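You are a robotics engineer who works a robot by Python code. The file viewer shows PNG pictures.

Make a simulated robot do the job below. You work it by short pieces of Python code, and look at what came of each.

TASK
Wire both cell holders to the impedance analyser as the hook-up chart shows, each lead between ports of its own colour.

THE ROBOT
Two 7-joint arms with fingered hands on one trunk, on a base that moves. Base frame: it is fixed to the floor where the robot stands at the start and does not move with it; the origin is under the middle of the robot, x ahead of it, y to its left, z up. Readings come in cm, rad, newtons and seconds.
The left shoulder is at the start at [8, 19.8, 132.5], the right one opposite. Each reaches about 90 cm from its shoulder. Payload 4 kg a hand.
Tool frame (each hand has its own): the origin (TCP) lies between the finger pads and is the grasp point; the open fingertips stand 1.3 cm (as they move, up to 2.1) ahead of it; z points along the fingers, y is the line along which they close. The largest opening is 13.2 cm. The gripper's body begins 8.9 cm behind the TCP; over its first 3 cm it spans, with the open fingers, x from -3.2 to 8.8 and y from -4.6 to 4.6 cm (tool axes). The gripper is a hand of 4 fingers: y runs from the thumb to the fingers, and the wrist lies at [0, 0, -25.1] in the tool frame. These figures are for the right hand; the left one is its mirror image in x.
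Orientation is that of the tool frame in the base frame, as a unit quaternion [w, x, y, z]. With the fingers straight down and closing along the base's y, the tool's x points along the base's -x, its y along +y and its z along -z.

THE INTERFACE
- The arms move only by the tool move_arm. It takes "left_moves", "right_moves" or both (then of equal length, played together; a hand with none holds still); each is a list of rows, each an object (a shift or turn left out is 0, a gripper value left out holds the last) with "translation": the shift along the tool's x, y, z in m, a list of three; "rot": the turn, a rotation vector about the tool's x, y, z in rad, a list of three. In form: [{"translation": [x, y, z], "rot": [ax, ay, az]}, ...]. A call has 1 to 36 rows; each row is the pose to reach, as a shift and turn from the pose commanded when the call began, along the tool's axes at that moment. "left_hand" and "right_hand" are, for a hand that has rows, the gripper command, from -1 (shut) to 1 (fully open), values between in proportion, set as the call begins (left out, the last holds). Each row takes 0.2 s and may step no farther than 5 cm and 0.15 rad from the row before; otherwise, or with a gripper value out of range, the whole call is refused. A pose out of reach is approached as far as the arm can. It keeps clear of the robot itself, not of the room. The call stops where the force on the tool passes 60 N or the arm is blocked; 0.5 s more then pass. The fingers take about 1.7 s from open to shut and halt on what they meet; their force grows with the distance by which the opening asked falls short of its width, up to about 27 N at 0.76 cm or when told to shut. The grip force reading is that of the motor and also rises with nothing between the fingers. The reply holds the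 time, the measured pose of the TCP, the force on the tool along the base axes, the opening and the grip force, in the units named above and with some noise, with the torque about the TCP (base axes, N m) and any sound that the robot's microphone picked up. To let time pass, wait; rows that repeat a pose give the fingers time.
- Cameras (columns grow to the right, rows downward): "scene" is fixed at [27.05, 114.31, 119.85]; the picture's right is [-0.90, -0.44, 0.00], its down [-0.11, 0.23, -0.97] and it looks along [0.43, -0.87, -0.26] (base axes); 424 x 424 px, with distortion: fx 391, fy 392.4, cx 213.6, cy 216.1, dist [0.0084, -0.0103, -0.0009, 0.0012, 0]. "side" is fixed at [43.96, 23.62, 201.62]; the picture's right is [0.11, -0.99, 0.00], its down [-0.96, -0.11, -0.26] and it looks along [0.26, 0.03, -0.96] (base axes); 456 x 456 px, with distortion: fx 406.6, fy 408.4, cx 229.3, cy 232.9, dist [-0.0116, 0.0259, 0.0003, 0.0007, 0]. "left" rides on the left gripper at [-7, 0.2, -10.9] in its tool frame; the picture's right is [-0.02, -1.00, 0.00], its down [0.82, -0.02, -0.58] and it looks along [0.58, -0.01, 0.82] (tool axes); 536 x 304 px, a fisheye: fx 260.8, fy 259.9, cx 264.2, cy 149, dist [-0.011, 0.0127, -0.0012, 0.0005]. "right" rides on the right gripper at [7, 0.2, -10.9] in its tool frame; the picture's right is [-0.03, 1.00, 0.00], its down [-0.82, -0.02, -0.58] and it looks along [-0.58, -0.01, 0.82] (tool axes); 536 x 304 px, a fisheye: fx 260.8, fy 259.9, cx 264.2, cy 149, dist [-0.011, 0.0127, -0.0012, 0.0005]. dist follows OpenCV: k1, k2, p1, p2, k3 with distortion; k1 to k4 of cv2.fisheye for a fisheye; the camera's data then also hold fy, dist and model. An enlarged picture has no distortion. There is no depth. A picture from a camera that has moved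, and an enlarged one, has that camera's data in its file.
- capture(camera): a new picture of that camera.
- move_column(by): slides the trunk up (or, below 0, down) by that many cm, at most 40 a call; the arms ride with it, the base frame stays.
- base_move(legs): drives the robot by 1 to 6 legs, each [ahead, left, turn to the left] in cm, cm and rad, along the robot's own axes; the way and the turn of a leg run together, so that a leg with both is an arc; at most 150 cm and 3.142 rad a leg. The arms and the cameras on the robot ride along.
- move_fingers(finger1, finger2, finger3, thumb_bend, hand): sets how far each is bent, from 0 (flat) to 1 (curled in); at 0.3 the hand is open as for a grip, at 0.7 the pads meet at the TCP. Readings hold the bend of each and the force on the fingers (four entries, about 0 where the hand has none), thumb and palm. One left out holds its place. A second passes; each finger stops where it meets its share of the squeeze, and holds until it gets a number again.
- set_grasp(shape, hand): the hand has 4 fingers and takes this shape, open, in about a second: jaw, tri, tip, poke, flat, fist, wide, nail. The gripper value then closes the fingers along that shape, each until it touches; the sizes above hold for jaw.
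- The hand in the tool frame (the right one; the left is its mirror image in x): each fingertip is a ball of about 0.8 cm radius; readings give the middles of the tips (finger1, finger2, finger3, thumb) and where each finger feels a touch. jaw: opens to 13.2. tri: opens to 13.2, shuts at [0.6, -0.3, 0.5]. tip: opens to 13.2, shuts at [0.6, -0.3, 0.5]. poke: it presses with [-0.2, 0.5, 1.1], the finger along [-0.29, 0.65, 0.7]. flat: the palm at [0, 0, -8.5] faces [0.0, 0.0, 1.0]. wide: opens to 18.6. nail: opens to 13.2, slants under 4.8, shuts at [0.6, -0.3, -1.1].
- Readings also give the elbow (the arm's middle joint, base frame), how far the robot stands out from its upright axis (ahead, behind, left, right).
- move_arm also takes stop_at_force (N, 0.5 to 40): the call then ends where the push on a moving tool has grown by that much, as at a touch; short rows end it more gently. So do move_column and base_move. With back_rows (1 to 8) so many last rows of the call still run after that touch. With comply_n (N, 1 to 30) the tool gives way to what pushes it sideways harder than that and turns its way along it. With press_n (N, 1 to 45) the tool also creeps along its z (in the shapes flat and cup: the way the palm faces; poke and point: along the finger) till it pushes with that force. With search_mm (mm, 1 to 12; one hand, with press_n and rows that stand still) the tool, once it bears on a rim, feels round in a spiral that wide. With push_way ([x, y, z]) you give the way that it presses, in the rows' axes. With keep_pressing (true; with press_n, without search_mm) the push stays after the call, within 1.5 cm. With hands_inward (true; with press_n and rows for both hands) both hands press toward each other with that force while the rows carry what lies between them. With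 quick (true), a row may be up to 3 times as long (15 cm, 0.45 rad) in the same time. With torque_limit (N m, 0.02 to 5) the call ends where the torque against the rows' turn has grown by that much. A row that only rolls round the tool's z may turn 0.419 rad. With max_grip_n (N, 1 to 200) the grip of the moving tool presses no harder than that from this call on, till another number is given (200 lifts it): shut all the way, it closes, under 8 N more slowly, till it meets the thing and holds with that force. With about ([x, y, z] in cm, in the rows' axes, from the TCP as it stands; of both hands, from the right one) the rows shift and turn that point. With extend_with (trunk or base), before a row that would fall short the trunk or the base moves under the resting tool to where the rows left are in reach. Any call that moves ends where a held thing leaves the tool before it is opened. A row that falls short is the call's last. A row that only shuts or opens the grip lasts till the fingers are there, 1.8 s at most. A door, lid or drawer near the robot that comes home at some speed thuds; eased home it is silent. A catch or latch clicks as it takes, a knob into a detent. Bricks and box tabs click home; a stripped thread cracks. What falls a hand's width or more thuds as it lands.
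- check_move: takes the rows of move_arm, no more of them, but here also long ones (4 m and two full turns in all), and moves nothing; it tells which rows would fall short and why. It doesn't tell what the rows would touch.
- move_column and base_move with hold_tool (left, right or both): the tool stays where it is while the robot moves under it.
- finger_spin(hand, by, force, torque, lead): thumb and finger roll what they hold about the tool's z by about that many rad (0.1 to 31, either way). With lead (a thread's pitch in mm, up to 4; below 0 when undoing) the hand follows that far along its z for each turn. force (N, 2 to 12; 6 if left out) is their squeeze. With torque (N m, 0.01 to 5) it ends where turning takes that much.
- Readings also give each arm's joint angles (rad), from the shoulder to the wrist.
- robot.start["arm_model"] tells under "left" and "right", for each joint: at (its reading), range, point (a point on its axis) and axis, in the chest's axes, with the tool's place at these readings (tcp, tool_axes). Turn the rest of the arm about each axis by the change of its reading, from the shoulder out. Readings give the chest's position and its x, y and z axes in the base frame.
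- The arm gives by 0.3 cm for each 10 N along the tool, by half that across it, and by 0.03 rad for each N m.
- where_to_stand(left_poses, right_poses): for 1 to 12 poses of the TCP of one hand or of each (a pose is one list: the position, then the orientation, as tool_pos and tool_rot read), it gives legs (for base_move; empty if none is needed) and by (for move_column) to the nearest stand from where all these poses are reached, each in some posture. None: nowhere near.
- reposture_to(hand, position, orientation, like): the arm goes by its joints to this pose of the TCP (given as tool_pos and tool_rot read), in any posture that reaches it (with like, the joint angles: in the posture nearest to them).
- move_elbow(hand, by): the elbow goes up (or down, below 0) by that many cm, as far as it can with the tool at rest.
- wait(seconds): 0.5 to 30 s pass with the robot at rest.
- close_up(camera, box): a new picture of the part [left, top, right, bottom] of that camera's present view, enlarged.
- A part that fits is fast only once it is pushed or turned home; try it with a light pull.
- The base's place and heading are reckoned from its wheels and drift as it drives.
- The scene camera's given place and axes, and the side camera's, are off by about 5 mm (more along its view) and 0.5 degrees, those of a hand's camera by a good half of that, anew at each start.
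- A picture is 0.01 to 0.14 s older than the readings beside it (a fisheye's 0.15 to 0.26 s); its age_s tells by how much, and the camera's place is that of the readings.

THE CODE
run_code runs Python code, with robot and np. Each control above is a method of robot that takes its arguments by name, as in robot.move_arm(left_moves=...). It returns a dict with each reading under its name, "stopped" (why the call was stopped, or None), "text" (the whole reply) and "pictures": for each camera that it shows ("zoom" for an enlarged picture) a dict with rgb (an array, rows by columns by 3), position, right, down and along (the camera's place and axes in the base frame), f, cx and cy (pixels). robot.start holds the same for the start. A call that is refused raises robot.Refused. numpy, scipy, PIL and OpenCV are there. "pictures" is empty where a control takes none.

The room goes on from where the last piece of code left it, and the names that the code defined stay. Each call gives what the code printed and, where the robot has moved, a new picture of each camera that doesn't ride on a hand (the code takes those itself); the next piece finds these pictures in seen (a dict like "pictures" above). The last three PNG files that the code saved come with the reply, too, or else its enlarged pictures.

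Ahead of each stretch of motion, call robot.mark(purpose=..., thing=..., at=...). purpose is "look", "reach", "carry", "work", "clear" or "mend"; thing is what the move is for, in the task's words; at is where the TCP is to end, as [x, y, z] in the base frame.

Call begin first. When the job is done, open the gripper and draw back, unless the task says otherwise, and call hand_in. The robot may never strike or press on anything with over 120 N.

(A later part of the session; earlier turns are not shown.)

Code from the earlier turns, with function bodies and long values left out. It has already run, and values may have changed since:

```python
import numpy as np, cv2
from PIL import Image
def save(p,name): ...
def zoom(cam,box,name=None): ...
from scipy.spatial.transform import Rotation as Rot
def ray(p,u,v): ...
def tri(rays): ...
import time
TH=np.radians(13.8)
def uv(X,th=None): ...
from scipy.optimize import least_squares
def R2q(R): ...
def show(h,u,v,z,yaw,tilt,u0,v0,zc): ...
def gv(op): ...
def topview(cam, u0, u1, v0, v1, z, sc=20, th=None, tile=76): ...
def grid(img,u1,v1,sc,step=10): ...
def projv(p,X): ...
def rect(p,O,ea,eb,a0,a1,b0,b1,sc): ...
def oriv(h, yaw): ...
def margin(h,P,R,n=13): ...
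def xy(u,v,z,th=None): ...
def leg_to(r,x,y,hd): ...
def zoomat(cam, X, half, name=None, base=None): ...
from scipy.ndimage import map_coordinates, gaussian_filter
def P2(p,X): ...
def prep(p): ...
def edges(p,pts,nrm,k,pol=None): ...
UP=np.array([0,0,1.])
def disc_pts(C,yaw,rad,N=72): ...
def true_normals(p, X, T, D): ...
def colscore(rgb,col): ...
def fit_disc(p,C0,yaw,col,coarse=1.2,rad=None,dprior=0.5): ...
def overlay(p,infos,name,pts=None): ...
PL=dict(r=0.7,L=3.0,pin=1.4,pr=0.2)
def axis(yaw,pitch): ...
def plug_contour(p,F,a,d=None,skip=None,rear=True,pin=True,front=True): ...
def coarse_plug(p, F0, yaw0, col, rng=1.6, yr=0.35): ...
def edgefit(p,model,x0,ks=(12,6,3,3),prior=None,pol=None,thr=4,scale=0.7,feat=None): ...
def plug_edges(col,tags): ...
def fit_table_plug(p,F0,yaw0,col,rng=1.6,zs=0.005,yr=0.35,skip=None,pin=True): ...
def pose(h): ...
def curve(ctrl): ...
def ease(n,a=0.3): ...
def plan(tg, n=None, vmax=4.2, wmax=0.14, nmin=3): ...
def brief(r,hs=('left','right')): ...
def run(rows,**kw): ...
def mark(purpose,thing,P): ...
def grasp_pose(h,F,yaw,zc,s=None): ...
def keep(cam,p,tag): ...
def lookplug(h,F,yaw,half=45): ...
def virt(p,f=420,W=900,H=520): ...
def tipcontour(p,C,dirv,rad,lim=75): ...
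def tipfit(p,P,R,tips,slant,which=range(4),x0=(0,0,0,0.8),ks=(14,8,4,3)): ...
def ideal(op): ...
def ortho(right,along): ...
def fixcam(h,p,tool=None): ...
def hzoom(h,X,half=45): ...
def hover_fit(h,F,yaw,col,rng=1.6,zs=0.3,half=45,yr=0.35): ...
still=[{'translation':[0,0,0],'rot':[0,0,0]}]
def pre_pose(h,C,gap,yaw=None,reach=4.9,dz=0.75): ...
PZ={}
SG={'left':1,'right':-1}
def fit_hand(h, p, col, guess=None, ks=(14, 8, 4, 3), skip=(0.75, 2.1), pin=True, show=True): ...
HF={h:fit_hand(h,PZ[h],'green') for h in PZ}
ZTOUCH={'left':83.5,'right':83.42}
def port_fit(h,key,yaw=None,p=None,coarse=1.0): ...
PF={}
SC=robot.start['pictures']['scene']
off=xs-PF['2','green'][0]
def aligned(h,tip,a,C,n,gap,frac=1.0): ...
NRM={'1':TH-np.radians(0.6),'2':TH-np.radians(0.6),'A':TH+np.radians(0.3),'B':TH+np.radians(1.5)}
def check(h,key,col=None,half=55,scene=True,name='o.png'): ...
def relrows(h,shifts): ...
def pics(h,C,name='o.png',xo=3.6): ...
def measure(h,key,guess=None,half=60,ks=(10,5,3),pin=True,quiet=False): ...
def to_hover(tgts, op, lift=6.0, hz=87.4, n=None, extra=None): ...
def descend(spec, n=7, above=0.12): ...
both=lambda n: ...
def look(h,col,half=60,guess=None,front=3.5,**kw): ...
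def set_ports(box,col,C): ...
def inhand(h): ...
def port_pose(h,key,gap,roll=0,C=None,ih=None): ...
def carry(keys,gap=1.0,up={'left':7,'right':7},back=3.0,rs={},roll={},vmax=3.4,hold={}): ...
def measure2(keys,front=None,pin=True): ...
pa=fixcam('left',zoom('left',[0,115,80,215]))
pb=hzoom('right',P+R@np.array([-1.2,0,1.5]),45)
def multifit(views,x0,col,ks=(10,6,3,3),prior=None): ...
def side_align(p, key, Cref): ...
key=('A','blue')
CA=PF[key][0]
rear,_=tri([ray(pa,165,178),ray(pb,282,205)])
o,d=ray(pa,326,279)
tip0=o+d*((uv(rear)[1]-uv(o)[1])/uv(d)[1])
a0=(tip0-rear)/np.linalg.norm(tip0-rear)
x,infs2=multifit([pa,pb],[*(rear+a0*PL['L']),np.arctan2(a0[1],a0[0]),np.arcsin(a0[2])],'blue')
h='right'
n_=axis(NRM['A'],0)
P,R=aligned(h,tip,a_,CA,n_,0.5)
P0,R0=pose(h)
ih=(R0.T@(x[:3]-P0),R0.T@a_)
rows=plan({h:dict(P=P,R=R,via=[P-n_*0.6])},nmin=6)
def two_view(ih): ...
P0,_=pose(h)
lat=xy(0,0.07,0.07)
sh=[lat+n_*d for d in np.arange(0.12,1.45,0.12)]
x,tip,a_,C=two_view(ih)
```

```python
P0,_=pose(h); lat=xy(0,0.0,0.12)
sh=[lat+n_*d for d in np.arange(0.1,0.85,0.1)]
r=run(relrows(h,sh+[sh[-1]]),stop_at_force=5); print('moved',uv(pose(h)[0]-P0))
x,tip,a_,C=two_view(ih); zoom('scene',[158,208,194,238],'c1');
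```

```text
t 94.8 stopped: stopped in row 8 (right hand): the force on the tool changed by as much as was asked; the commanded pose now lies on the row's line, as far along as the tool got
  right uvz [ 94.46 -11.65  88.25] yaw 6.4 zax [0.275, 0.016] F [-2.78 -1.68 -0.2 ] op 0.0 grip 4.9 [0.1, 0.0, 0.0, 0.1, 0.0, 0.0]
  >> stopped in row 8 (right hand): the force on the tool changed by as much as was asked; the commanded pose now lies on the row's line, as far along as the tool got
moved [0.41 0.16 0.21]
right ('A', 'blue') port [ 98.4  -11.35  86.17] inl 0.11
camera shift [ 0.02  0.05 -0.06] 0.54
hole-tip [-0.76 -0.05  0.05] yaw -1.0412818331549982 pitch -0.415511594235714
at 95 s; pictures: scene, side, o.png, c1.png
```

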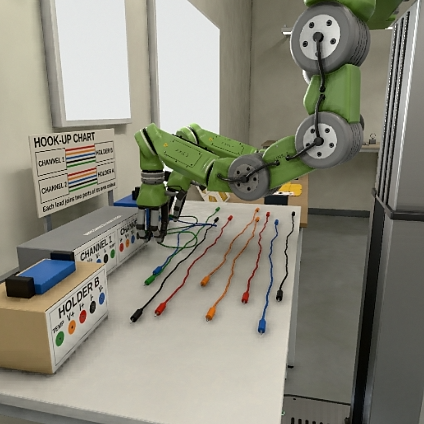

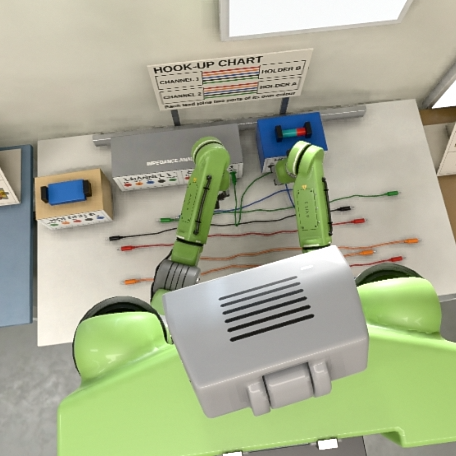

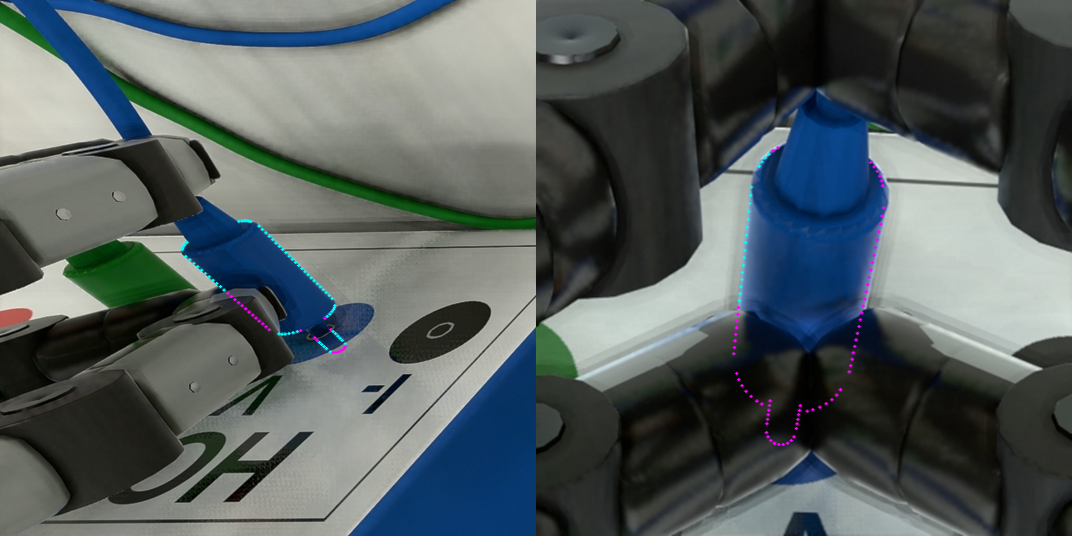

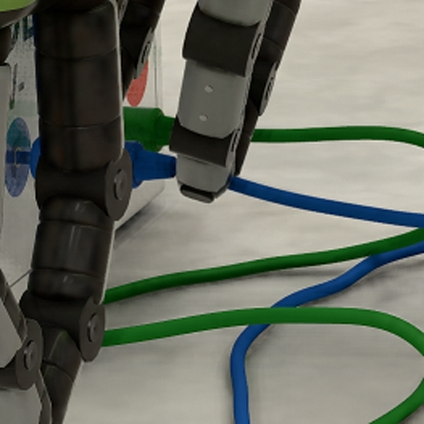

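```python
refA=zoom('side',[250,105,290,145])
def shift_of(ref,box):
    now=zoom('side',box); g=lambda p:cv2.cvtColor(p['rgb'],cv2.COLOR_RGB2GRAY).astype(np.float32)
    A,B=g(ref),g(now); t=A[150:260,60:190]; M=cv2.matchTemplate(B,t,cv2.TM_CCOEFF_NORMED); j,i=np.unravel_index(M.argmax(),M.shape)
    return np.array([i-60,j-150])*115/ref['f'],round(float(M.max()),2)
P0,_=pose(h); mark('work','blue plug into holder A',P0+n_*0.65); lat=xy(0,-0.08,0.0)
sh=[lat+n_*d for d in np.arange(0.1,1.45,0.1)]
r=run(relrows(h,sh+[sh[-1]]),stop_at_force=10,max_grip_n=20); print('moved',uv(pose(h)[0]-P0),r['right_fingertips'])
print('holder shift',shift_of(refA,[250,105,290,145]))
pa=zoom('left',[0,120,80,220]); P,R=pose('right'); pb=hzoom('right',P+R@np.array([-1.2,0,1.5]),45)
Image.fromarray(np.hstack([pa['rgb'],pb['rgb']])).save('o.png'); zoom('scene',[158,208,194,238],'c1'); save(refA,'ref.png')
```

```text
t 98.0 stopped: None
  right uvz [ 95.35 -11.77  88.17] yaw 6.3 zax [0.269, 0.018] F [-11.98  -0.15   0.6 ] op 0.0 grip 5.0 [0.8, 0.0, 0.0, 0.0, 0.0, 0.1]
  >> heard: snap
moved [ 0.9  -0.13 -0.08] [[1.87, 0.65, 0.7], [-1.8, 0.74, 0.38], [-1.77, -0.63, 0.5], [2.04, -0.43, 0.62]]
holder shift (array([0., 0.]), 1.0)
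at 98 s; pictures: scene, side, o.png, c1.png, ref.png
```

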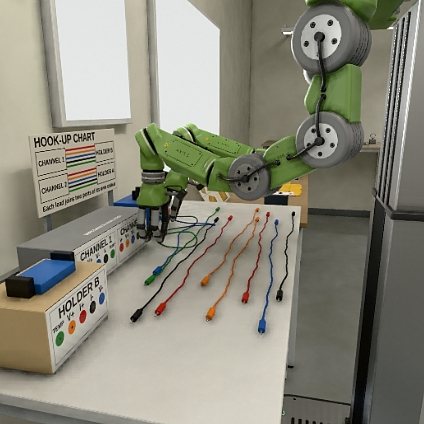

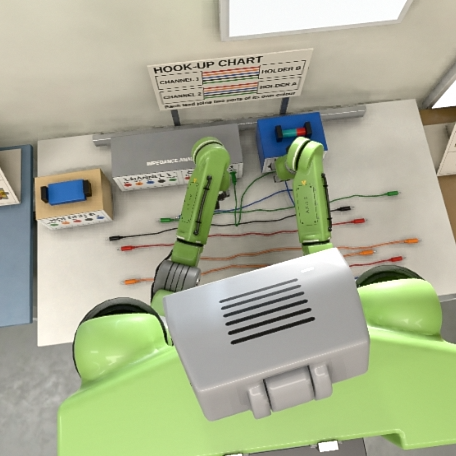

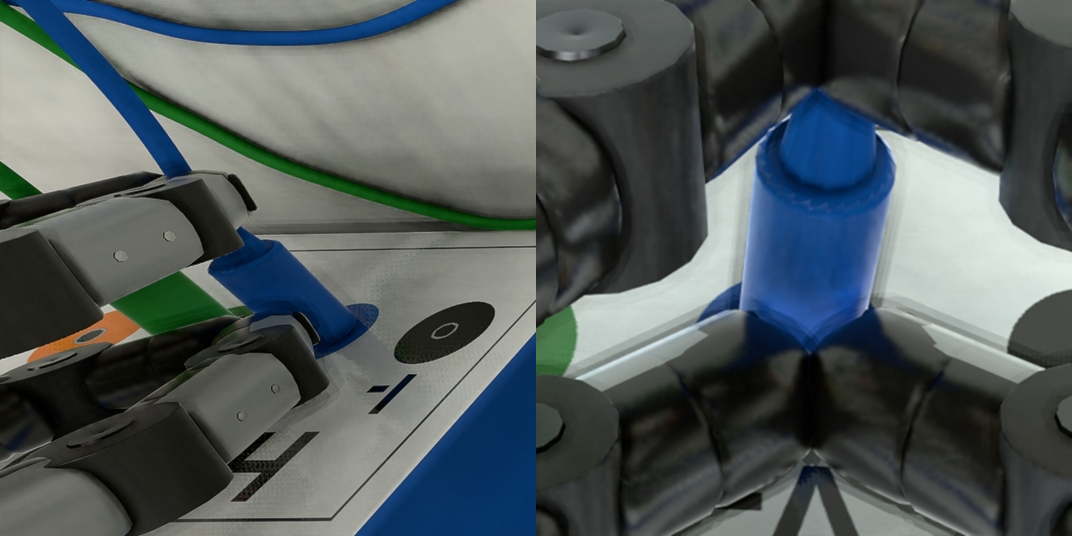

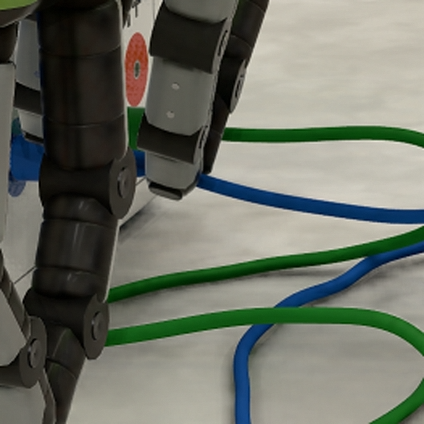

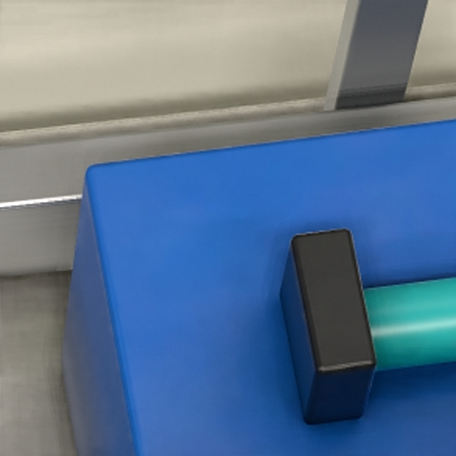

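```python
xb,im=hover_fit('left',xy(87.4,21.8,82.68),TH+np.pi/2,'blue',zs=0.02,half=35)
P0,_=pose('left'); P,R=grasp_pose('left',xb[:3],xb[3],0,s=1.7); P[2]=87.3
rows=plan({'left':dict(P=P,R=R,via=[xy(89.3,11.0,89.5)],rs=(0.15,0.95))}); n=len(rows['left_moves'])
rows.update(relrows('right',[-n_*d for d in [0.25,0.5]+[0.72]*(n-2)]))
print(n,robot.check_move(**rows)['text'].split('\n')[0])
mark('mend','dropped blue plug',P)
r=run(rows,left_hand=gv(2.0))
xb,im=hover_fit('left',xb[:3],xb[3],'blue',zs=0.15,half=60); Image.fromarray(im).save('o.png')
pics('right',CA,'o2.png',xo=2.0)
```

```text
left plug front [87.27 21.4  82.68] yaw 88.9 inl 0.87
20 every row is in reach
t 102.5 stopped: None
  left uvz [87.37 17.91 87.32] yaw 88.7 zax [-0.002, -0.001] F [-0.75  0.29 -0.1 ] op 1.82 grip 0.1 [0.0, 0.0, 0.0, 0.1, 0.0, 0.1]
  right uvz [ 95.18 -11.62  88.26] yaw 6.3 zax [0.275, 0.017] F [-3.44 -0.18 -1.2 ] op 0.0 grip 5.2 [0.1, 0.0, 0.1, 0.0, 0.1, 0.1]
left plug front [87.24 21.56 82.77] yaw 88.7 inl 0.92
at 102 s; pictures: scene, side, o.png, o2.png
```

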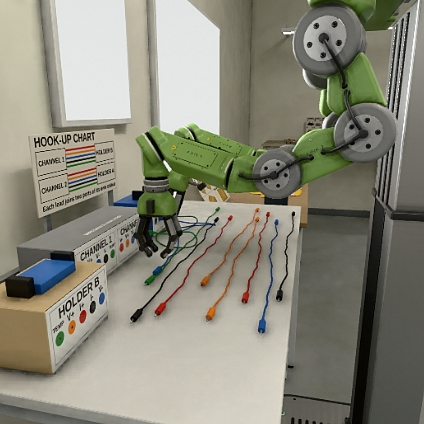

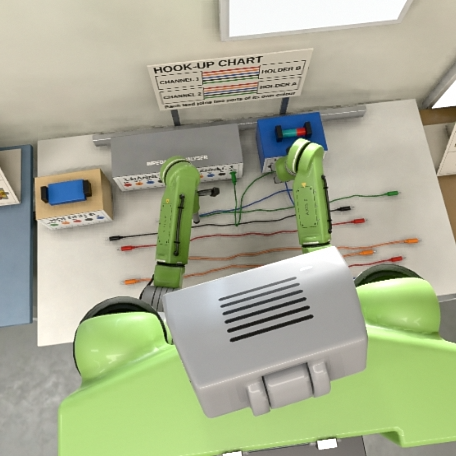

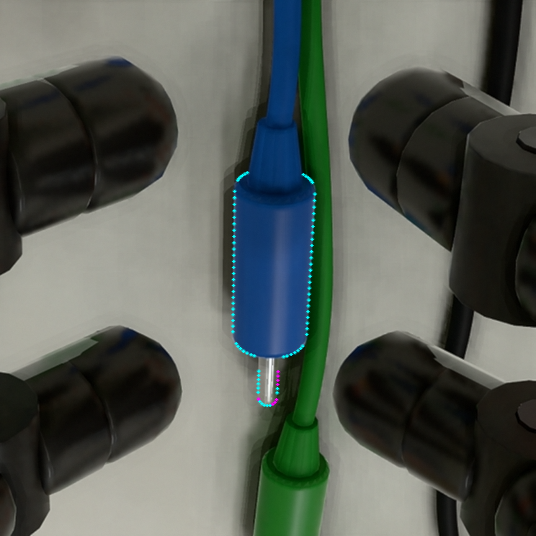

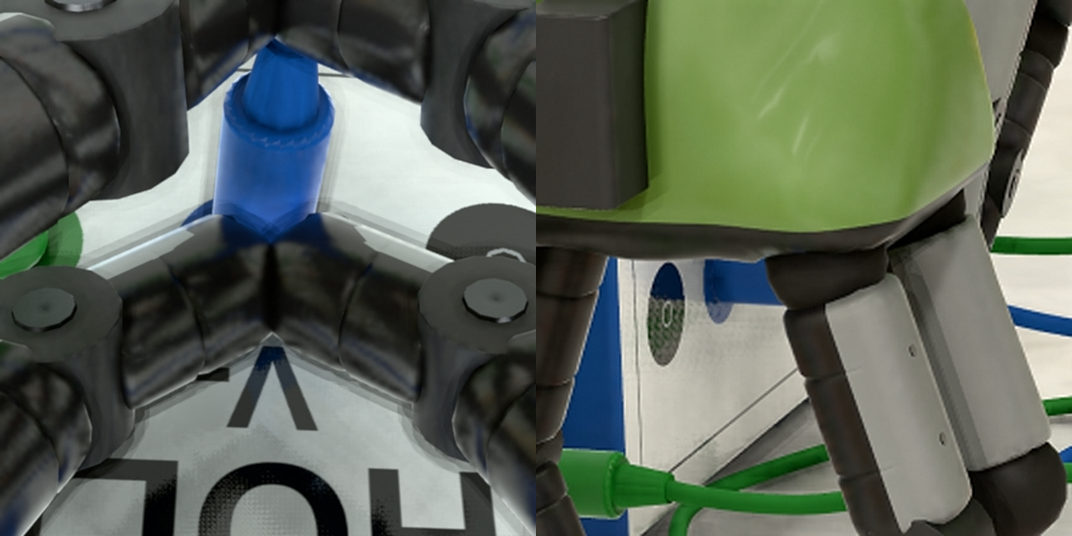

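```python
h='left'
P,R=grasp_pose(h,xb[:3],xb[3],0,s=1.8); P[2]=ZTOUCH[h]+0.3
rows=plan({h:dict(P=P,R=R,via=[P+UP*2.5],rs=(0,0.6))},n=6)
rows.update(relrows('right',[-n_*d for d in [0.2,0.4]+[0.5]*4]))
r=run(rows); print('right pull',uv(r['right_contact_force']))
r=run({'left_moves':still*2},left_hand=gv(0.8),max_grip_n=6); print(r['left_fingertips'],r.get('left_touch'))
look(h,'blue',front=3.6); overlay(PZ[h],[HF[h]],'o.png'); pics('right',CA,'o2.png',xo=2.0)
```

```text
t 104.9 stopped: None
  left uvz [87.1  17.96 83.87] yaw 88.8 zax [0.002, 0.001] F [-0.39 -0.32 -0.5 ] op 1.82 grip 0.1 [0.1, 0.0, 0.1, 0.1, 0.0, 0.0]
  right uvz [ 94.82 -11.51  88.21] yaw 6.4 zax [0.281, 0.017] F [ 3.27 -0.08  0.2 ] op 0.0 grip 20.0 [0.1, 0.0, 0.1, 0.1, 0.0, 0.1]
right pull [ 3.27 -0.08  0.2 ]
t 105.7 stopped: None
  left uvz [87.14 17.97 83.88] yaw 88.8 zax [0.002, 0.001] F [-0.49  0.53 -0.3 ] op 0.88 grip 0.0 [0.0, 0.1, 0.1, 0.0, 0.0, 0.0]
[[-1.77, 1.15, 0.52], [1.79, 1.23, 0.53], [1.76, -1.15, 0.49], [-1.77, -1.18, 0.5]] None
left in hand: front [3.58, -0.01, 1.11] yaw -1.2 pitch 1.6 axis z at pinch 1.16 inl 0.94 tip [87.21 22.96 82.81]
at 106 s; pictures: scene, side, o.png, o2.png
```

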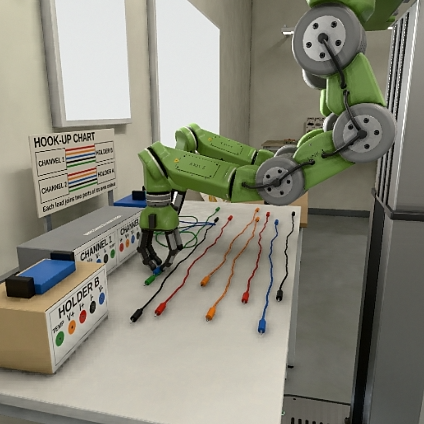

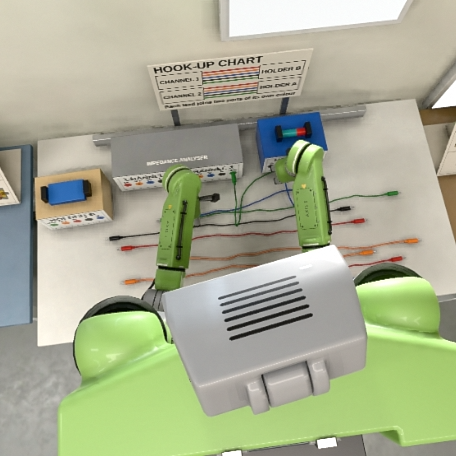

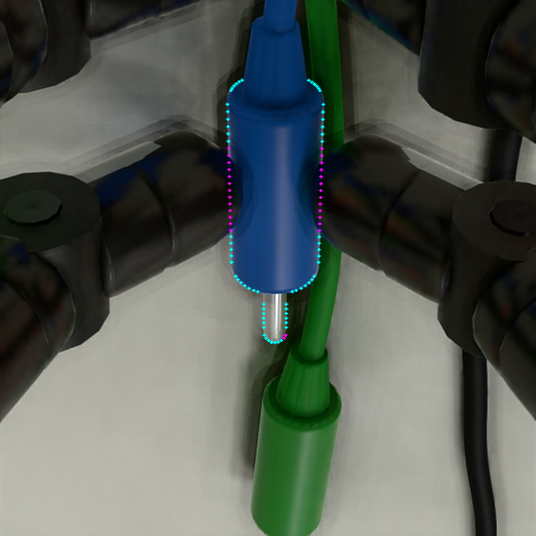

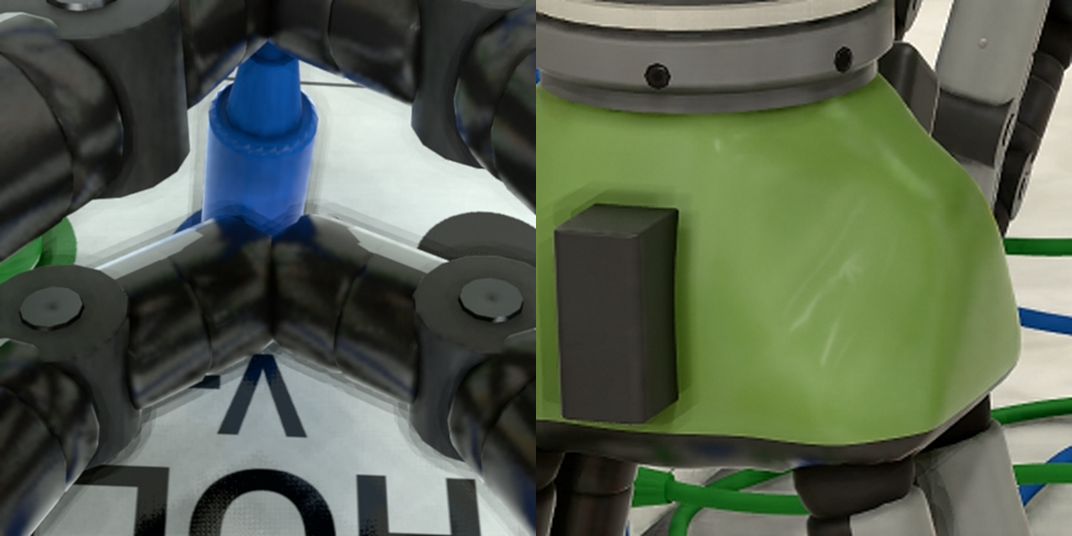

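```python
SC_=4.65   # cord pinch, behind the plug's front face
FK={'right':xy(83.5,-30.8,82.68)}
P0,R0=pose('left'); Q=Rot.from_euler('z',-np.radians(11)).as_matrix(); Pl=P0+xy(3.6,-0.4,0)
rows,tg=to_hover({'right':(FK['right'],TH-np.pi/2,SC_)},1.3,lift=5.5,hz=88.0)
n=len(rows['right_moves']); lr=plan({'left':dict(P=Pl,R=Q@R0)},n=9)['left_moves']; rows['left_moves']=lr+[lr[-1]]*(n-9)
mark('mend','dropped blue plug, clear of the green cord',Pl)
r=run(rows,right_hand=gv(1.4),max_grip_n=20)
look('left','blue',front=3.6); 
pw=zoom('left',[170,0,360,190]); pr=zoom('right',[170,0,360,190])
Image.fromarray(np.hstack([overlay(PZ['left'],[HF['left']],None),pw['rgb'],pr['rgb']])).save('o.png')
Image.fromarray(grid(topview('side',70,100,-58,52,82.5,sc=12),100,52,12)).save('tv.png')
```

```text
25 ['every row is in reach']
t 111.1 stopped: None
  left uvz [90.71 17.54 83.96] yaw 78.1 zax [-0.003, 0.005] F [-0.63  0.36  0.3 ] op 0.68 grip 0.1 [0.1, 0.1, 0.2, 0.1, 0.0, 0.0]
  right uvz [ 83.38 -24.54  88.1 ] yaw -90.2 zax [-0.003, -0.005] F [-0.15  0.24 -0.2 ] op 1.39 grip 0.0 [0.0, 0.0, 0.1, 0.0, 0.1, 0.0]
left in hand: front [3.58, 0.26, 1.17] yaw 8.0 pitch 1.3 axis z at pinch 1.22 inl 0.85 tip [92.18 22.32 82.84]
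at 111 s; pictures: scene, side, o.png, tv.png
```

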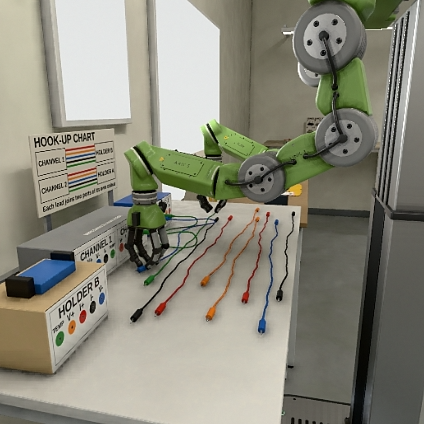

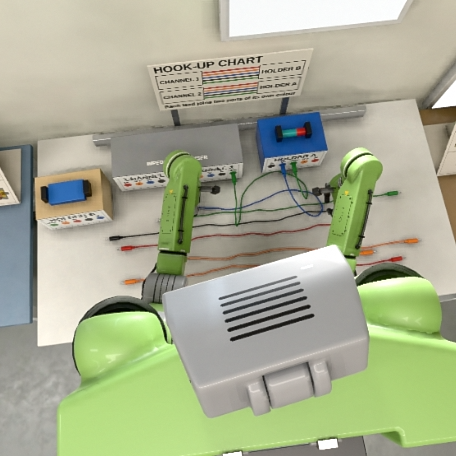

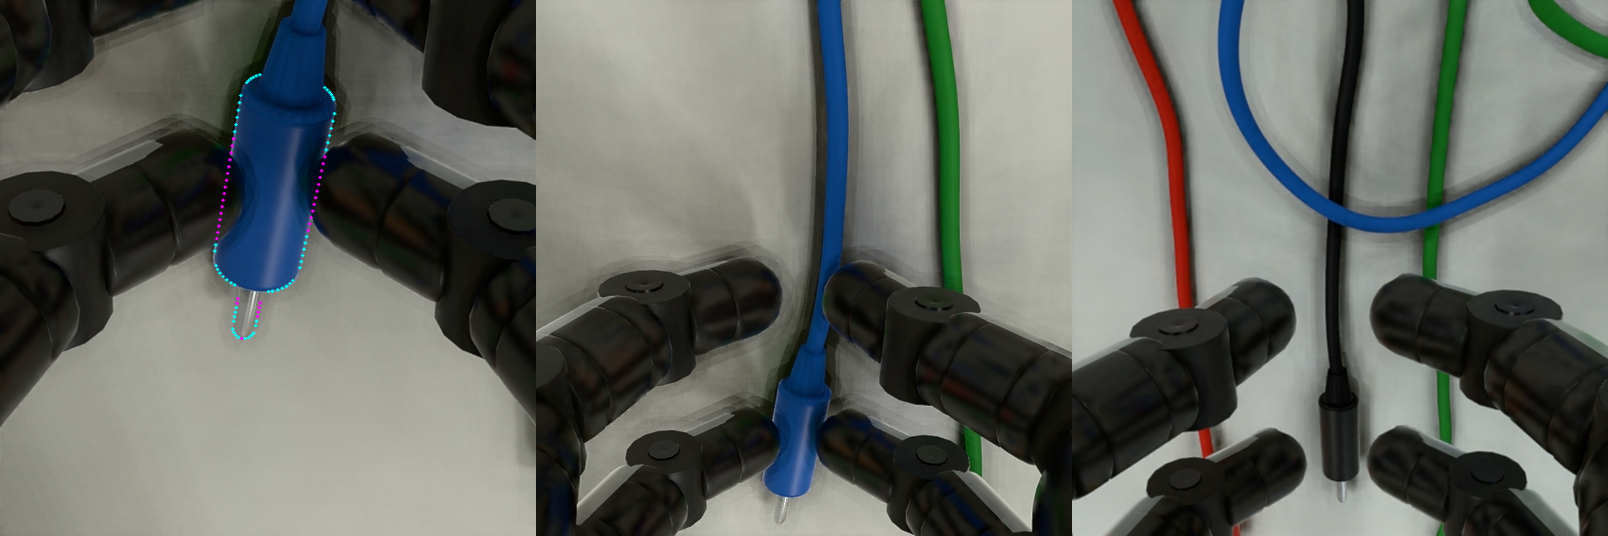

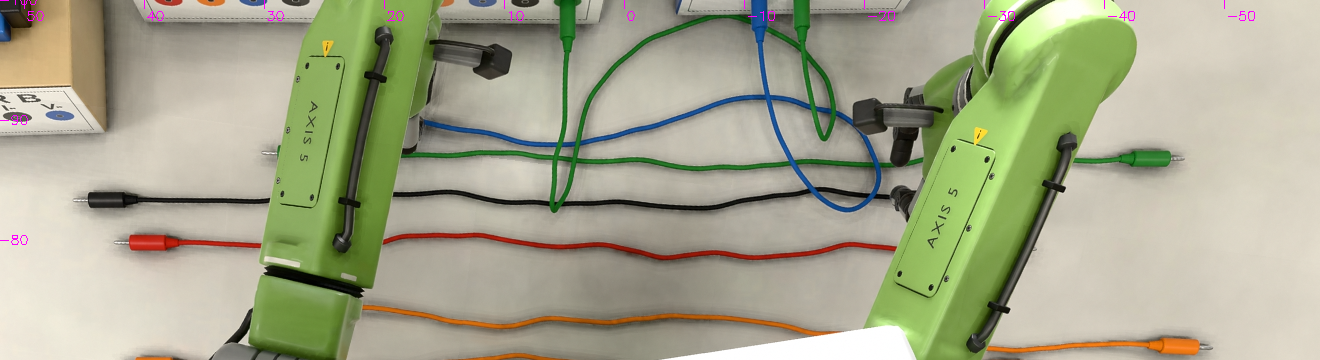

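```python
LEAN=np.radians(15)
def cord_pose(h,F,yaw,zc,s=None,lean=None):
    s=SC_ if s is None else s; lean=LEAN if lean is None else lean
    a=axis(yaw,0); Qc=np.array(F,float)-a*s; Qc[2]=zc
    R=Rot.from_rotvec(np.cross(UP,a)*lean).as_matrix()@oriv(h,yaw)
    return Qc-R@np.array([1.8*SG[h],0,0.5]),R
ZC={'left':83.08,'right':83.02}
h='left'; F=HF[h]['F']; yaw=np.arctan2(HF[h]['a'][1],HF[h]['a'][0])
P,R=cord_pose(h,F,yaw,ZC[h]+0.6)
rows=plan({h:dict(P=P,R=R)},nmin=5); rows['left_moves']=still+rows['left_moves']
mark('reach','cord behind the blue plug',P)
r=run(rows,left_hand=gv(1.5))
xb,im=hover_fit(h,np.array([*F[:2],82.68]),yaw,'blue',zs=0.15,half=60,rng=0.8); Image.fromarray(im).save('o.png')
P,R=cord_pose(h,xb[:3],xb[3],ZC[h]); print('to go',uv(P-pose(h)[0]))
```

```text
t 113.0 stopped: None
  left uvz [89.67 15.17 84.5 ] yaw 70.1 zax [-0.087, -0.245] F [-0.51  0.43  0.4 ] op 1.3 grip 0.1 [0.1, 0.0, 0.0, 0.0, 0.0, 0.0]
left plug front [91.45 20.96 82.83] yaw 70.9 inl 0.82
to go [-0.27 -0.12 -0.47]
at 113 s; pictures: scene, side, o.png
```

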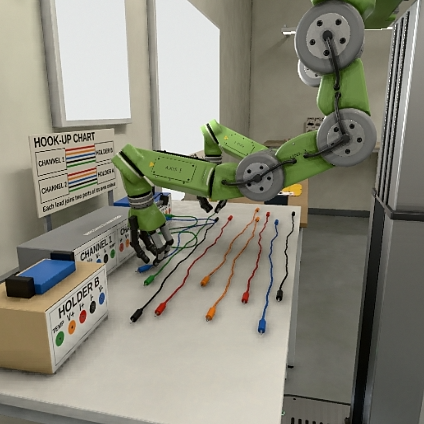

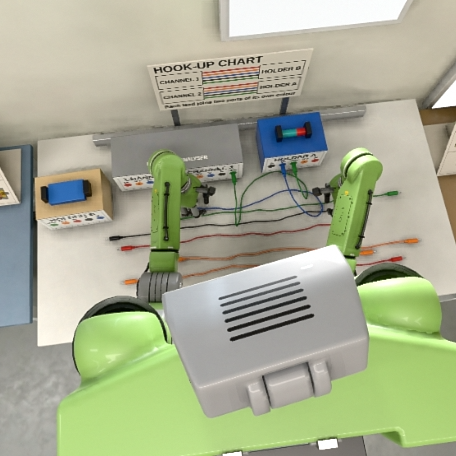

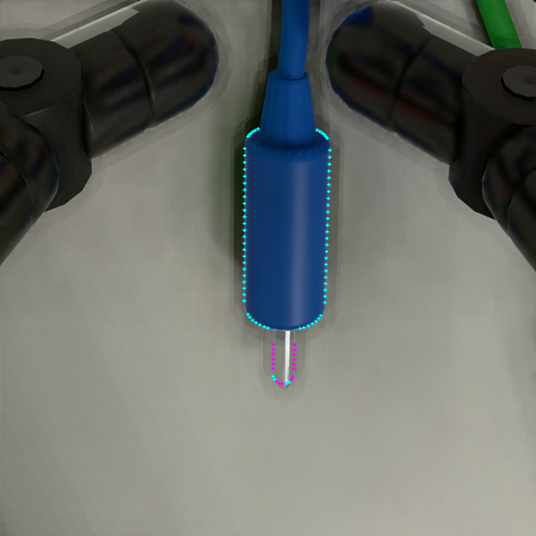

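```python
r=run(plan({h:dict(P=P,R=R)},n=3))
r=run({'left_moves':still*3},press_n=3,push_way=[float(a) for a in pose(h)[1].T@(-UP)]); print(r['left_fingertips'],r.get('left_touch'))
r=run({'left_moves':still*4},left_hand=-1,max_grip_n=16); print(r['left_fingertips'],r.get('left_touch'))
def cordlook(h,col,guess=None,half=60,**kw):
    P,R=pose(h); g=guess if guess is not None else [1.8+SC_*np.cos(LEAN),0,0.9-SC_*np.sin(LEAN),0,LEAN]
    p=hzoom(h,P+R@np.array([(g[0]-1.3)*SG[h],g[1],g[2]+0.2]),half); PZ[h]=p
    HF[h]=fit_hand(h,p,col,guess=g,skip=None,**kw); print('   world pitch %.1f'%np.degrees(np.arcsin(HF[h]['a'][2]))); return overlay(p,[HF[h]],None)
im1=cordlook(h,'blue',ks=(20,10,5,3)); s1=zoom('scene',[125,245,170,290])
```

```text
t 113.9 stopped: None
  left uvz [89.21 15.08 84.08] yaw 70.5 zax [-0.087, -0.243] F [ 0.63 -0.77  0.3 ] op 1.3 grip 0.1 [0.0, 0.1, 0.1, 0.1, 0.0, 0.1]
t 114.7 stopped: None
  left uvz [89.23 15.09 83.93] yaw 70.5 zax [-0.086, -0.242] F [-0.05 -0.61  2.8 ] op 1.31 grip 0.2 [0.0, 1.1, 1.7, 0.0, 0.0, 0.0]
[[-1.83, 1.65, 0.56], [1.84, 1.54, 0.49], [1.86, -1.46, 0.48], [-1.78, -1.47, 0.63]] [None, [2.34, 1.33, 1.39], [2.28, -1.39, 1.36], None]
t 116.4 stopped: None
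  left uvz [89.45 15.09 84.02] yaw 70.4 zax [-0.085, -0.239] F [-1.31  0.94  4.4 ] op 0.01 grip 16.0 [0.0, 0.0, 7.2, 0.1, 0.1, 0.1]
[[-1.78, 0.55, 0.78], [1.73, 0.38, 0.55], [1.82, -0.47, 0.44], [-1.85, -0.32, 0.55]] [None, None, [2.07, -0.21, 1.17], None]
left in hand: front [6.42, 0.04, -0.46] yaw 1.1 pitch 16.1 axis z at pinch 0.88 inl 0.97 tip [92.11 22.35 82.86]
   world pitch 1.4
at 118 s; pictures: scene, side, 377_zoom.png, 378_zoom.png
```

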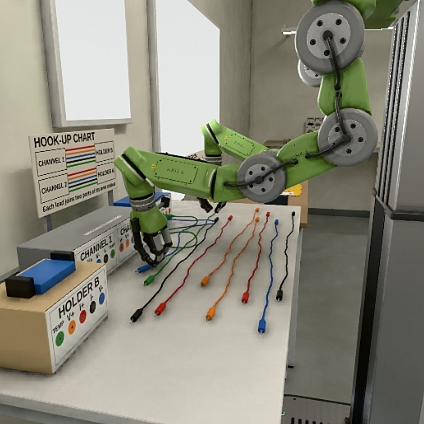

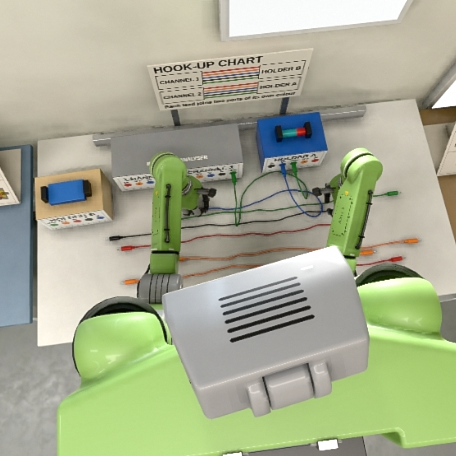

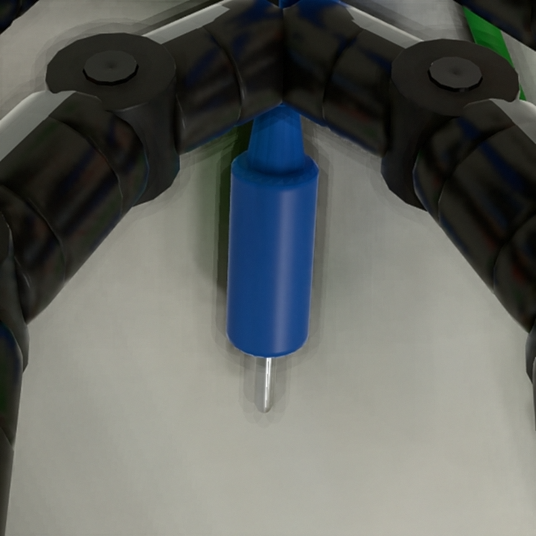

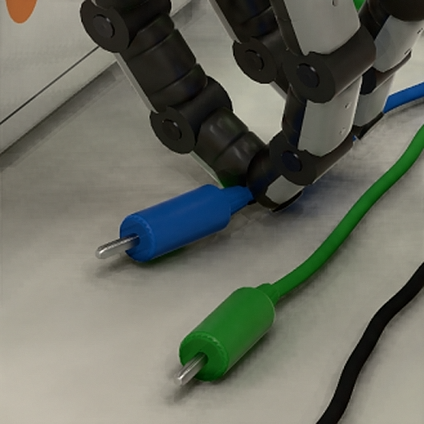

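```python
P0,R0=pose(h); mark('carry','blue plug',P0+UP*3)
r=run(plan({h:dict(P=P0+xy(-0.2,-0.6,3.0))},n=6)); print(r['left_fingertips'],r.get('left_touch'))
P,R=pose(h); p=hzoom(h,P+R@np.array([4.5,0,0.6]),70); s1=zoom('scene',[122,230,172,280])
Image.fromarray(np.hstack([p['rgb'],cv2.resize(s1['rgb'],(536,536))])).save('o.png')
```

```text
t 120.2 stopped: None
  left uvz [89.08 14.4  86.7 ] yaw 70.5 zax [-0.085, -0.244] F [-0.56  0.65 -0.1 ] op 0.01 grip 16.0 [0.1, 0.0, 0.0, 0.1, 0.0, 0.1]
[[-1.78, 0.55, 0.78], [1.73, 0.38, 0.55], [1.82, -0.47, 0.44], [-1.85, -0.32, 0.55]] None
at 122 s; pictures: scene, side, o.png
```

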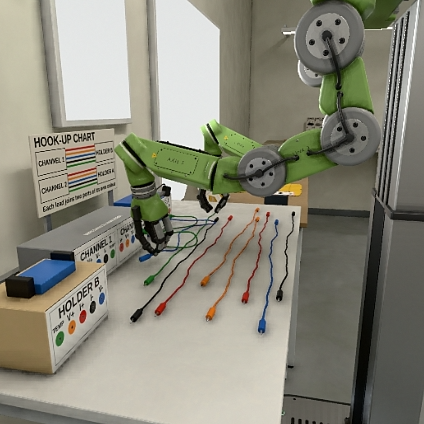

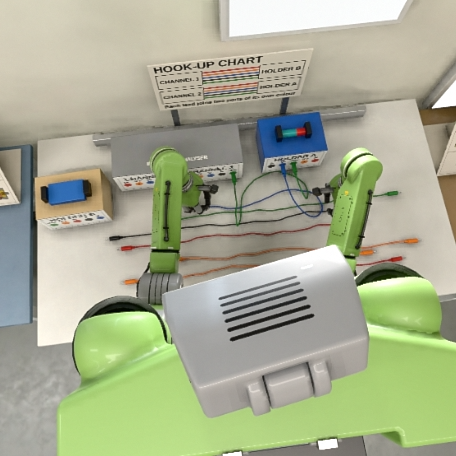

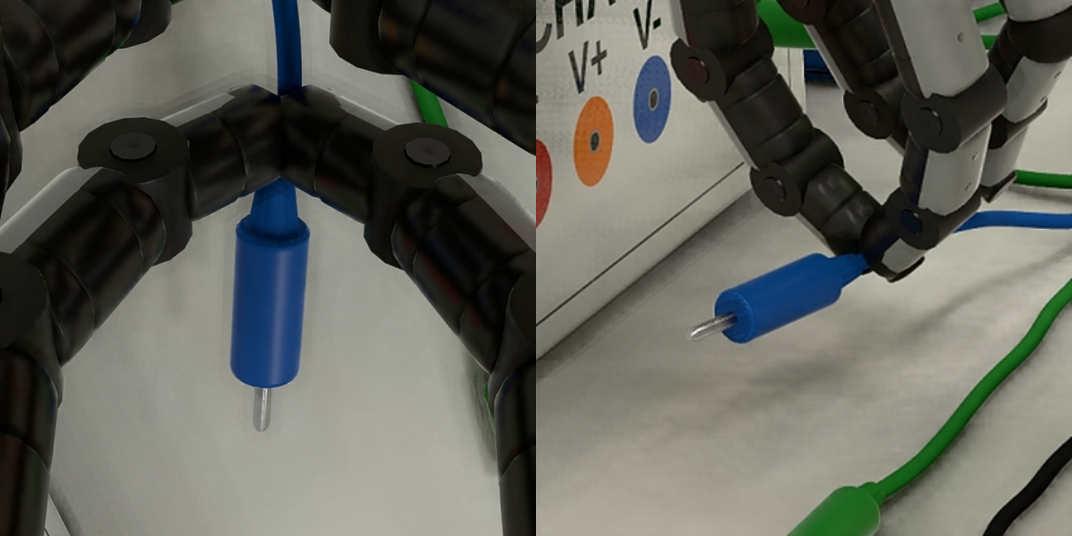

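```python
def cordfit(h,col,half=62,prev=None,show=True):
    P,R=pose(h); s_=SG[h]; p=hzoom(h,P+R@np.array([5.4*s_,0,0.4]),half); PZ[h]=p
    S_=gaussian_filter(colscore(p['rgb'],col),2.0)
    # coarse: outline of the body on the colour mask, vectorised over a few rings
    ph=np.linspace(0,2*np.pi,16,endpoint=False); best=[]
    def score(g):
        a=np.array([s_*np.cos(g[3])*np.cos(g[4]),np.sin(g[3])*np.cos(g[4]),-np.sin(g[4])]); F=P+R@np.array([s_*g[0],g[1],g[2]]); a=R@a
        w=p['position']-F; e1=w-(w@a)*a; e1/=np.linalg.norm(e1); e2=np.cross(a,e1); ss=np.array([0.2,0.8,1.4,2.0,2.6])[:,None]
        ins=np.vstack([F-ss*a+0.5*e2,F-ss*a-0.5*e2,[F-0.1*a+0.5*e1]*3]); out=np.vstack([F-ss*a+0.8*e2,F-ss*a-0.8*e2,[F+0.25*a+0.55*e1+k*e2 for k in (-0.3,0.3)],[F-3.35*a-0.1*e1+k*e2 for k in (-0.58,0.58)]])
        q=P2(p,np.vstack([ins,out])); v=map_coordinates(S_,[q[:,1],q[:,0]],order=1,mode='nearest'); return v[:len(ins)].mean()-v[len(ins):].mean()
    for pt in np.radians(np.arange(-20,26,5)):
        for yw in np.radians(np.arange(-15,16,2.5)):
            for s in (4.2,4.5,4.8,5.1):
                g=np.array([1.8+s*np.cos(pt)*np.cos(yw),s*np.sin(yw),0.9-s*np.sin(pt),yw,pt]); best.append((score(g),tuple(g)))
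    best.sort(reverse=True); cands=[np.array(b[1]) for b in best[:1]]+([prev] if prev is not None else [])
    fits=[fit_hand(h,p,col,guess=g,ks=(14,8,4,3),skip=None,show=False,pin=False) for g in cands]
    f=max(fits,key=lambda f:f['inl']); HF[h]=f; x=f['x']
    if show: print(h,'in hand: front',np.round(x[:3],2).tolist(),'yaw %.1f pitch %.1f'%tuple(np.degrees(x[3:])),'z at pinch %.2f'%(x[2]+np.tan(x[4])*(x[0]-1.8)),'inl',f['inl'],'| world yaw %.1f pitch %.1f'%(np.degrees(np.arctan2(f['a'][1],f['a'][0])-TH),np.degrees(np.arcsin(f['a'][2]))),'tip',uv(f['tip']))
    return overlay(p,[f],None)
def fit_hand(h,p,col,guess=None,ks=(14,8,4,3),skip=(0.75,2.1),pin=True,show=True):
    P,R=p['tool']; s=SG[h]
    def fa(x):
        a=np.array([s*np.cos(x[3])*np.cos(x[4]),np.sin(x[3])*np.cos(x[4]),-np.sin(x[4])])
        return P+R@np.array([s*x[0],x[1],x[2]]),R@a
    g=np.array(guess,float); tags=plug_contour(p,*fa(g))[3]
    x,inf=edgefit(p,lambda x:plug_contour(p,*fa(x),skip=skip,pin=pin)[:3],g,ks=ks,feat=plug_edges(col,tags),prior=lambda y:np.array([(y[2]+np.tan(y[4])*(y[0]-1.8)-0.9)/0.3]))
    F,a=fa(x); inf.update(F=F,a=a,tip=F+PL['pin']*a,x=x)
    if show: print(h,'in hand: front',np.round(x[:3],2).tolist(),'yaw %.1f pitch %.1f'%tuple(np.degrees(x[3:])),'inl',inf['inl'],'tip',uv(inf['tip']))
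    return inf
t0=time.time(); im=cordfit('left','blue'); print(time.time()-t0); Image.fromarray(im).save('o.png')
```

```text
left in hand: front [6.54, 0.11, -0.2] yaw 2.0 pitch 14.1 z at pinch 0.99 inl 1.0 | world yaw 68.5 pitch -0.9 tip [91.82 21.68 85.18]
6.0872814655303955
at 124 s; pictures: o.png
```

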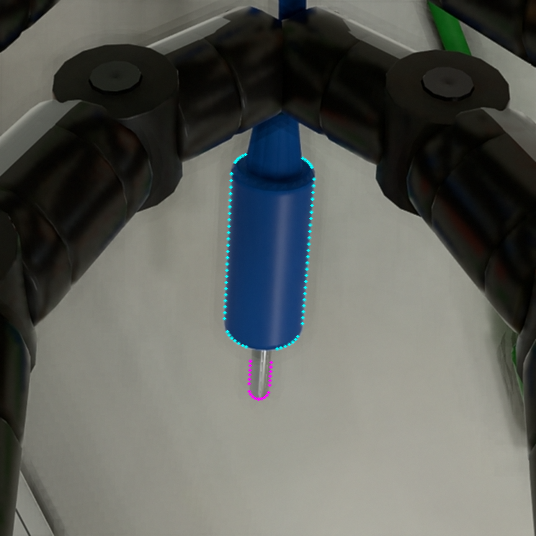

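```python
h='left'; key=('2','blue'); n_=axis(NRM['2'],0)
P,R=port_pose(h,key,0.9); P0,_=pose(h)
rows=plan({h:dict(P=P,R=R,via=[xy(88.0,11.5,uv(P)[2]+0.4)],rs=(0,0.9))},wmax=0.13); print(len(rows['left_moves']),uv(P),robot.check_move(**rows)['text'].split('\n')[0])
mark('carry','blue plug to channel 2',P)
r=run(rows)
def cmeasure(h,key,coarse=True):
    im=cordfit(h,key[1],prev=HF[h]['x']); PF[key]=port_fit(h,key,NRM[key[0]],coarse=0.8)
    print('  hole - tip (u,v,z):',uv(PF[key][0]-HF[h]['tip'])); q=P2(PZ[h],PF[key][0]); cv2.drawMarker(im,(int(q[0]),int(q[1])),(255,255,0),cv2.MARKER_CROSS,9,1); return im
im=cmeasure(h,key)
ps=zoomat('scene',PF[key][0]+off-axis(TH,0)*3.0,20,base=SC)
Image.fromarray(np.hstack([im,cv2.resize(ps['rgb'],(536,536),interpolation=cv2.INTER_CUBIC)])).save('o.png')
```

```text
15 [89.14 10.43 88.14] every row is in reach
t 129.3 stopped: None
  left uvz [89.21 10.41 88.15] yaw 1.4 zax [-0.238, -0.002] F [ 0.89  0.71 -0.6 ] op 0.01 grip 15.9 [0.1, 0.1, 0.0, 0.0, 0.1, 0.0]
left in hand: front [6.52, 0.73, 0.14] yaw 12.6 pitch 9.0 z at pinch 0.89 inl 1.0 | world yaw -11.2 pitch -4.5 tip [96.9   9.57 86.35]
left ('2', 'blue') port [97.81 10.4  86.83] inl 1.0
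  hole - tip (u,v,z): [0.91 0.84 0.48]
at 132 s; pictures: scene, side, o.png
```

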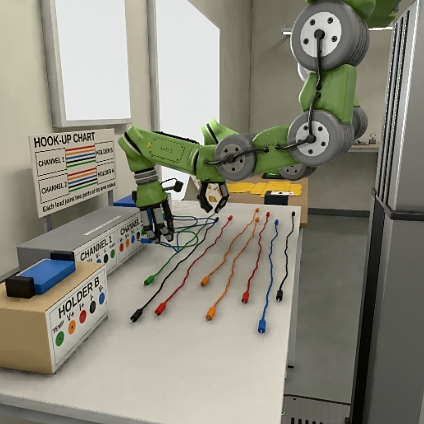

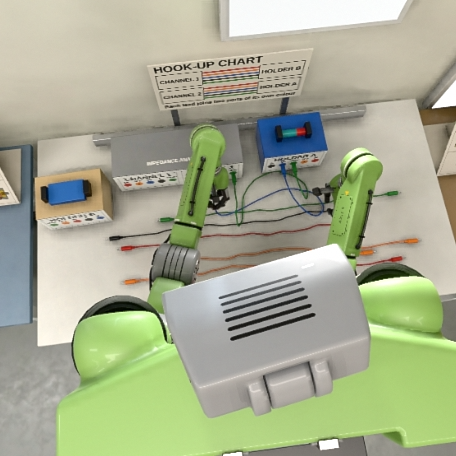

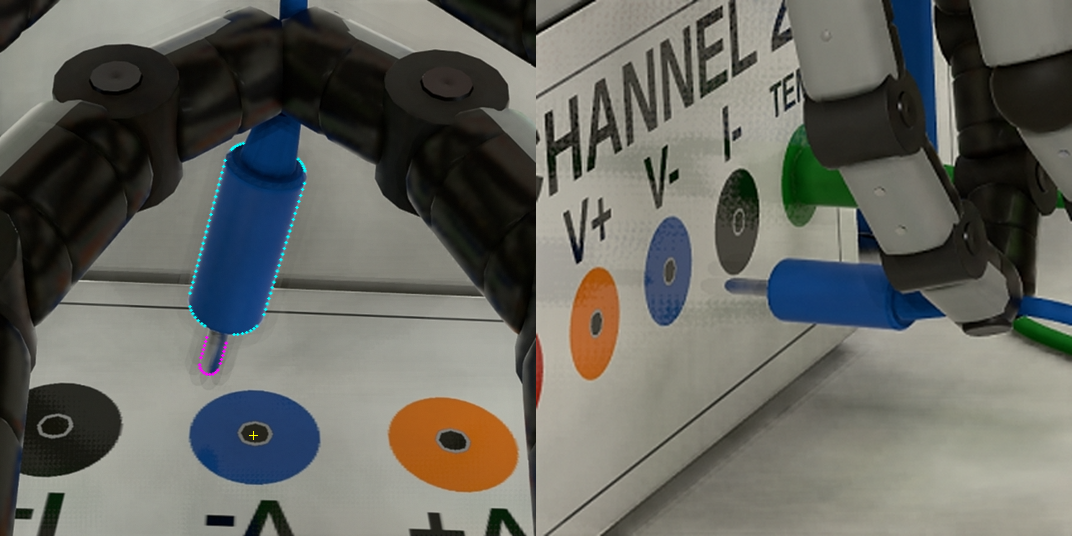

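```python
def quickfit(h,col):
    P,R=pose(h); p=hzoom(h,P+R@np.array([5.4*SG[h],0,0.4]),62); PZ[h]=p
    f=fit_hand(h,p,col,guess=HF[h]['x'],ks=(12,5,3),skip=None,show=False,pin=False); HF[h]=f; x=f['x']
    print(h,'front',np.round(x[:3],2).tolist(),'yaw %.1f pitch %.1f'%tuple(np.degrees(x[3:])),'inl',f['inl'],'tip',uv(f['tip'])); return overlay(p,[f],None)
t0=time.time(); im=quickfit(h,'blue'); print(time.time()-t0)
ps=zoomat('scene',PF[key][0]+off-axis(TH,0)*8.0,32,base=SC); pw=zoom('left',[150,0,380,230])
Image.fromarray(np.hstack([pw['rgb'],cv2.resize(ps['rgb'],(536,536),interpolation=cv2.INTER_CUBIC)])).save('o.png')
```

```text
left front [6.52, 0.73, 0.13] yaw 12.6 pitch 9.2 inl 1.0 tip [96.9   9.56 86.36]
5.0833752155303955
at 135 s; pictures: o.png
```

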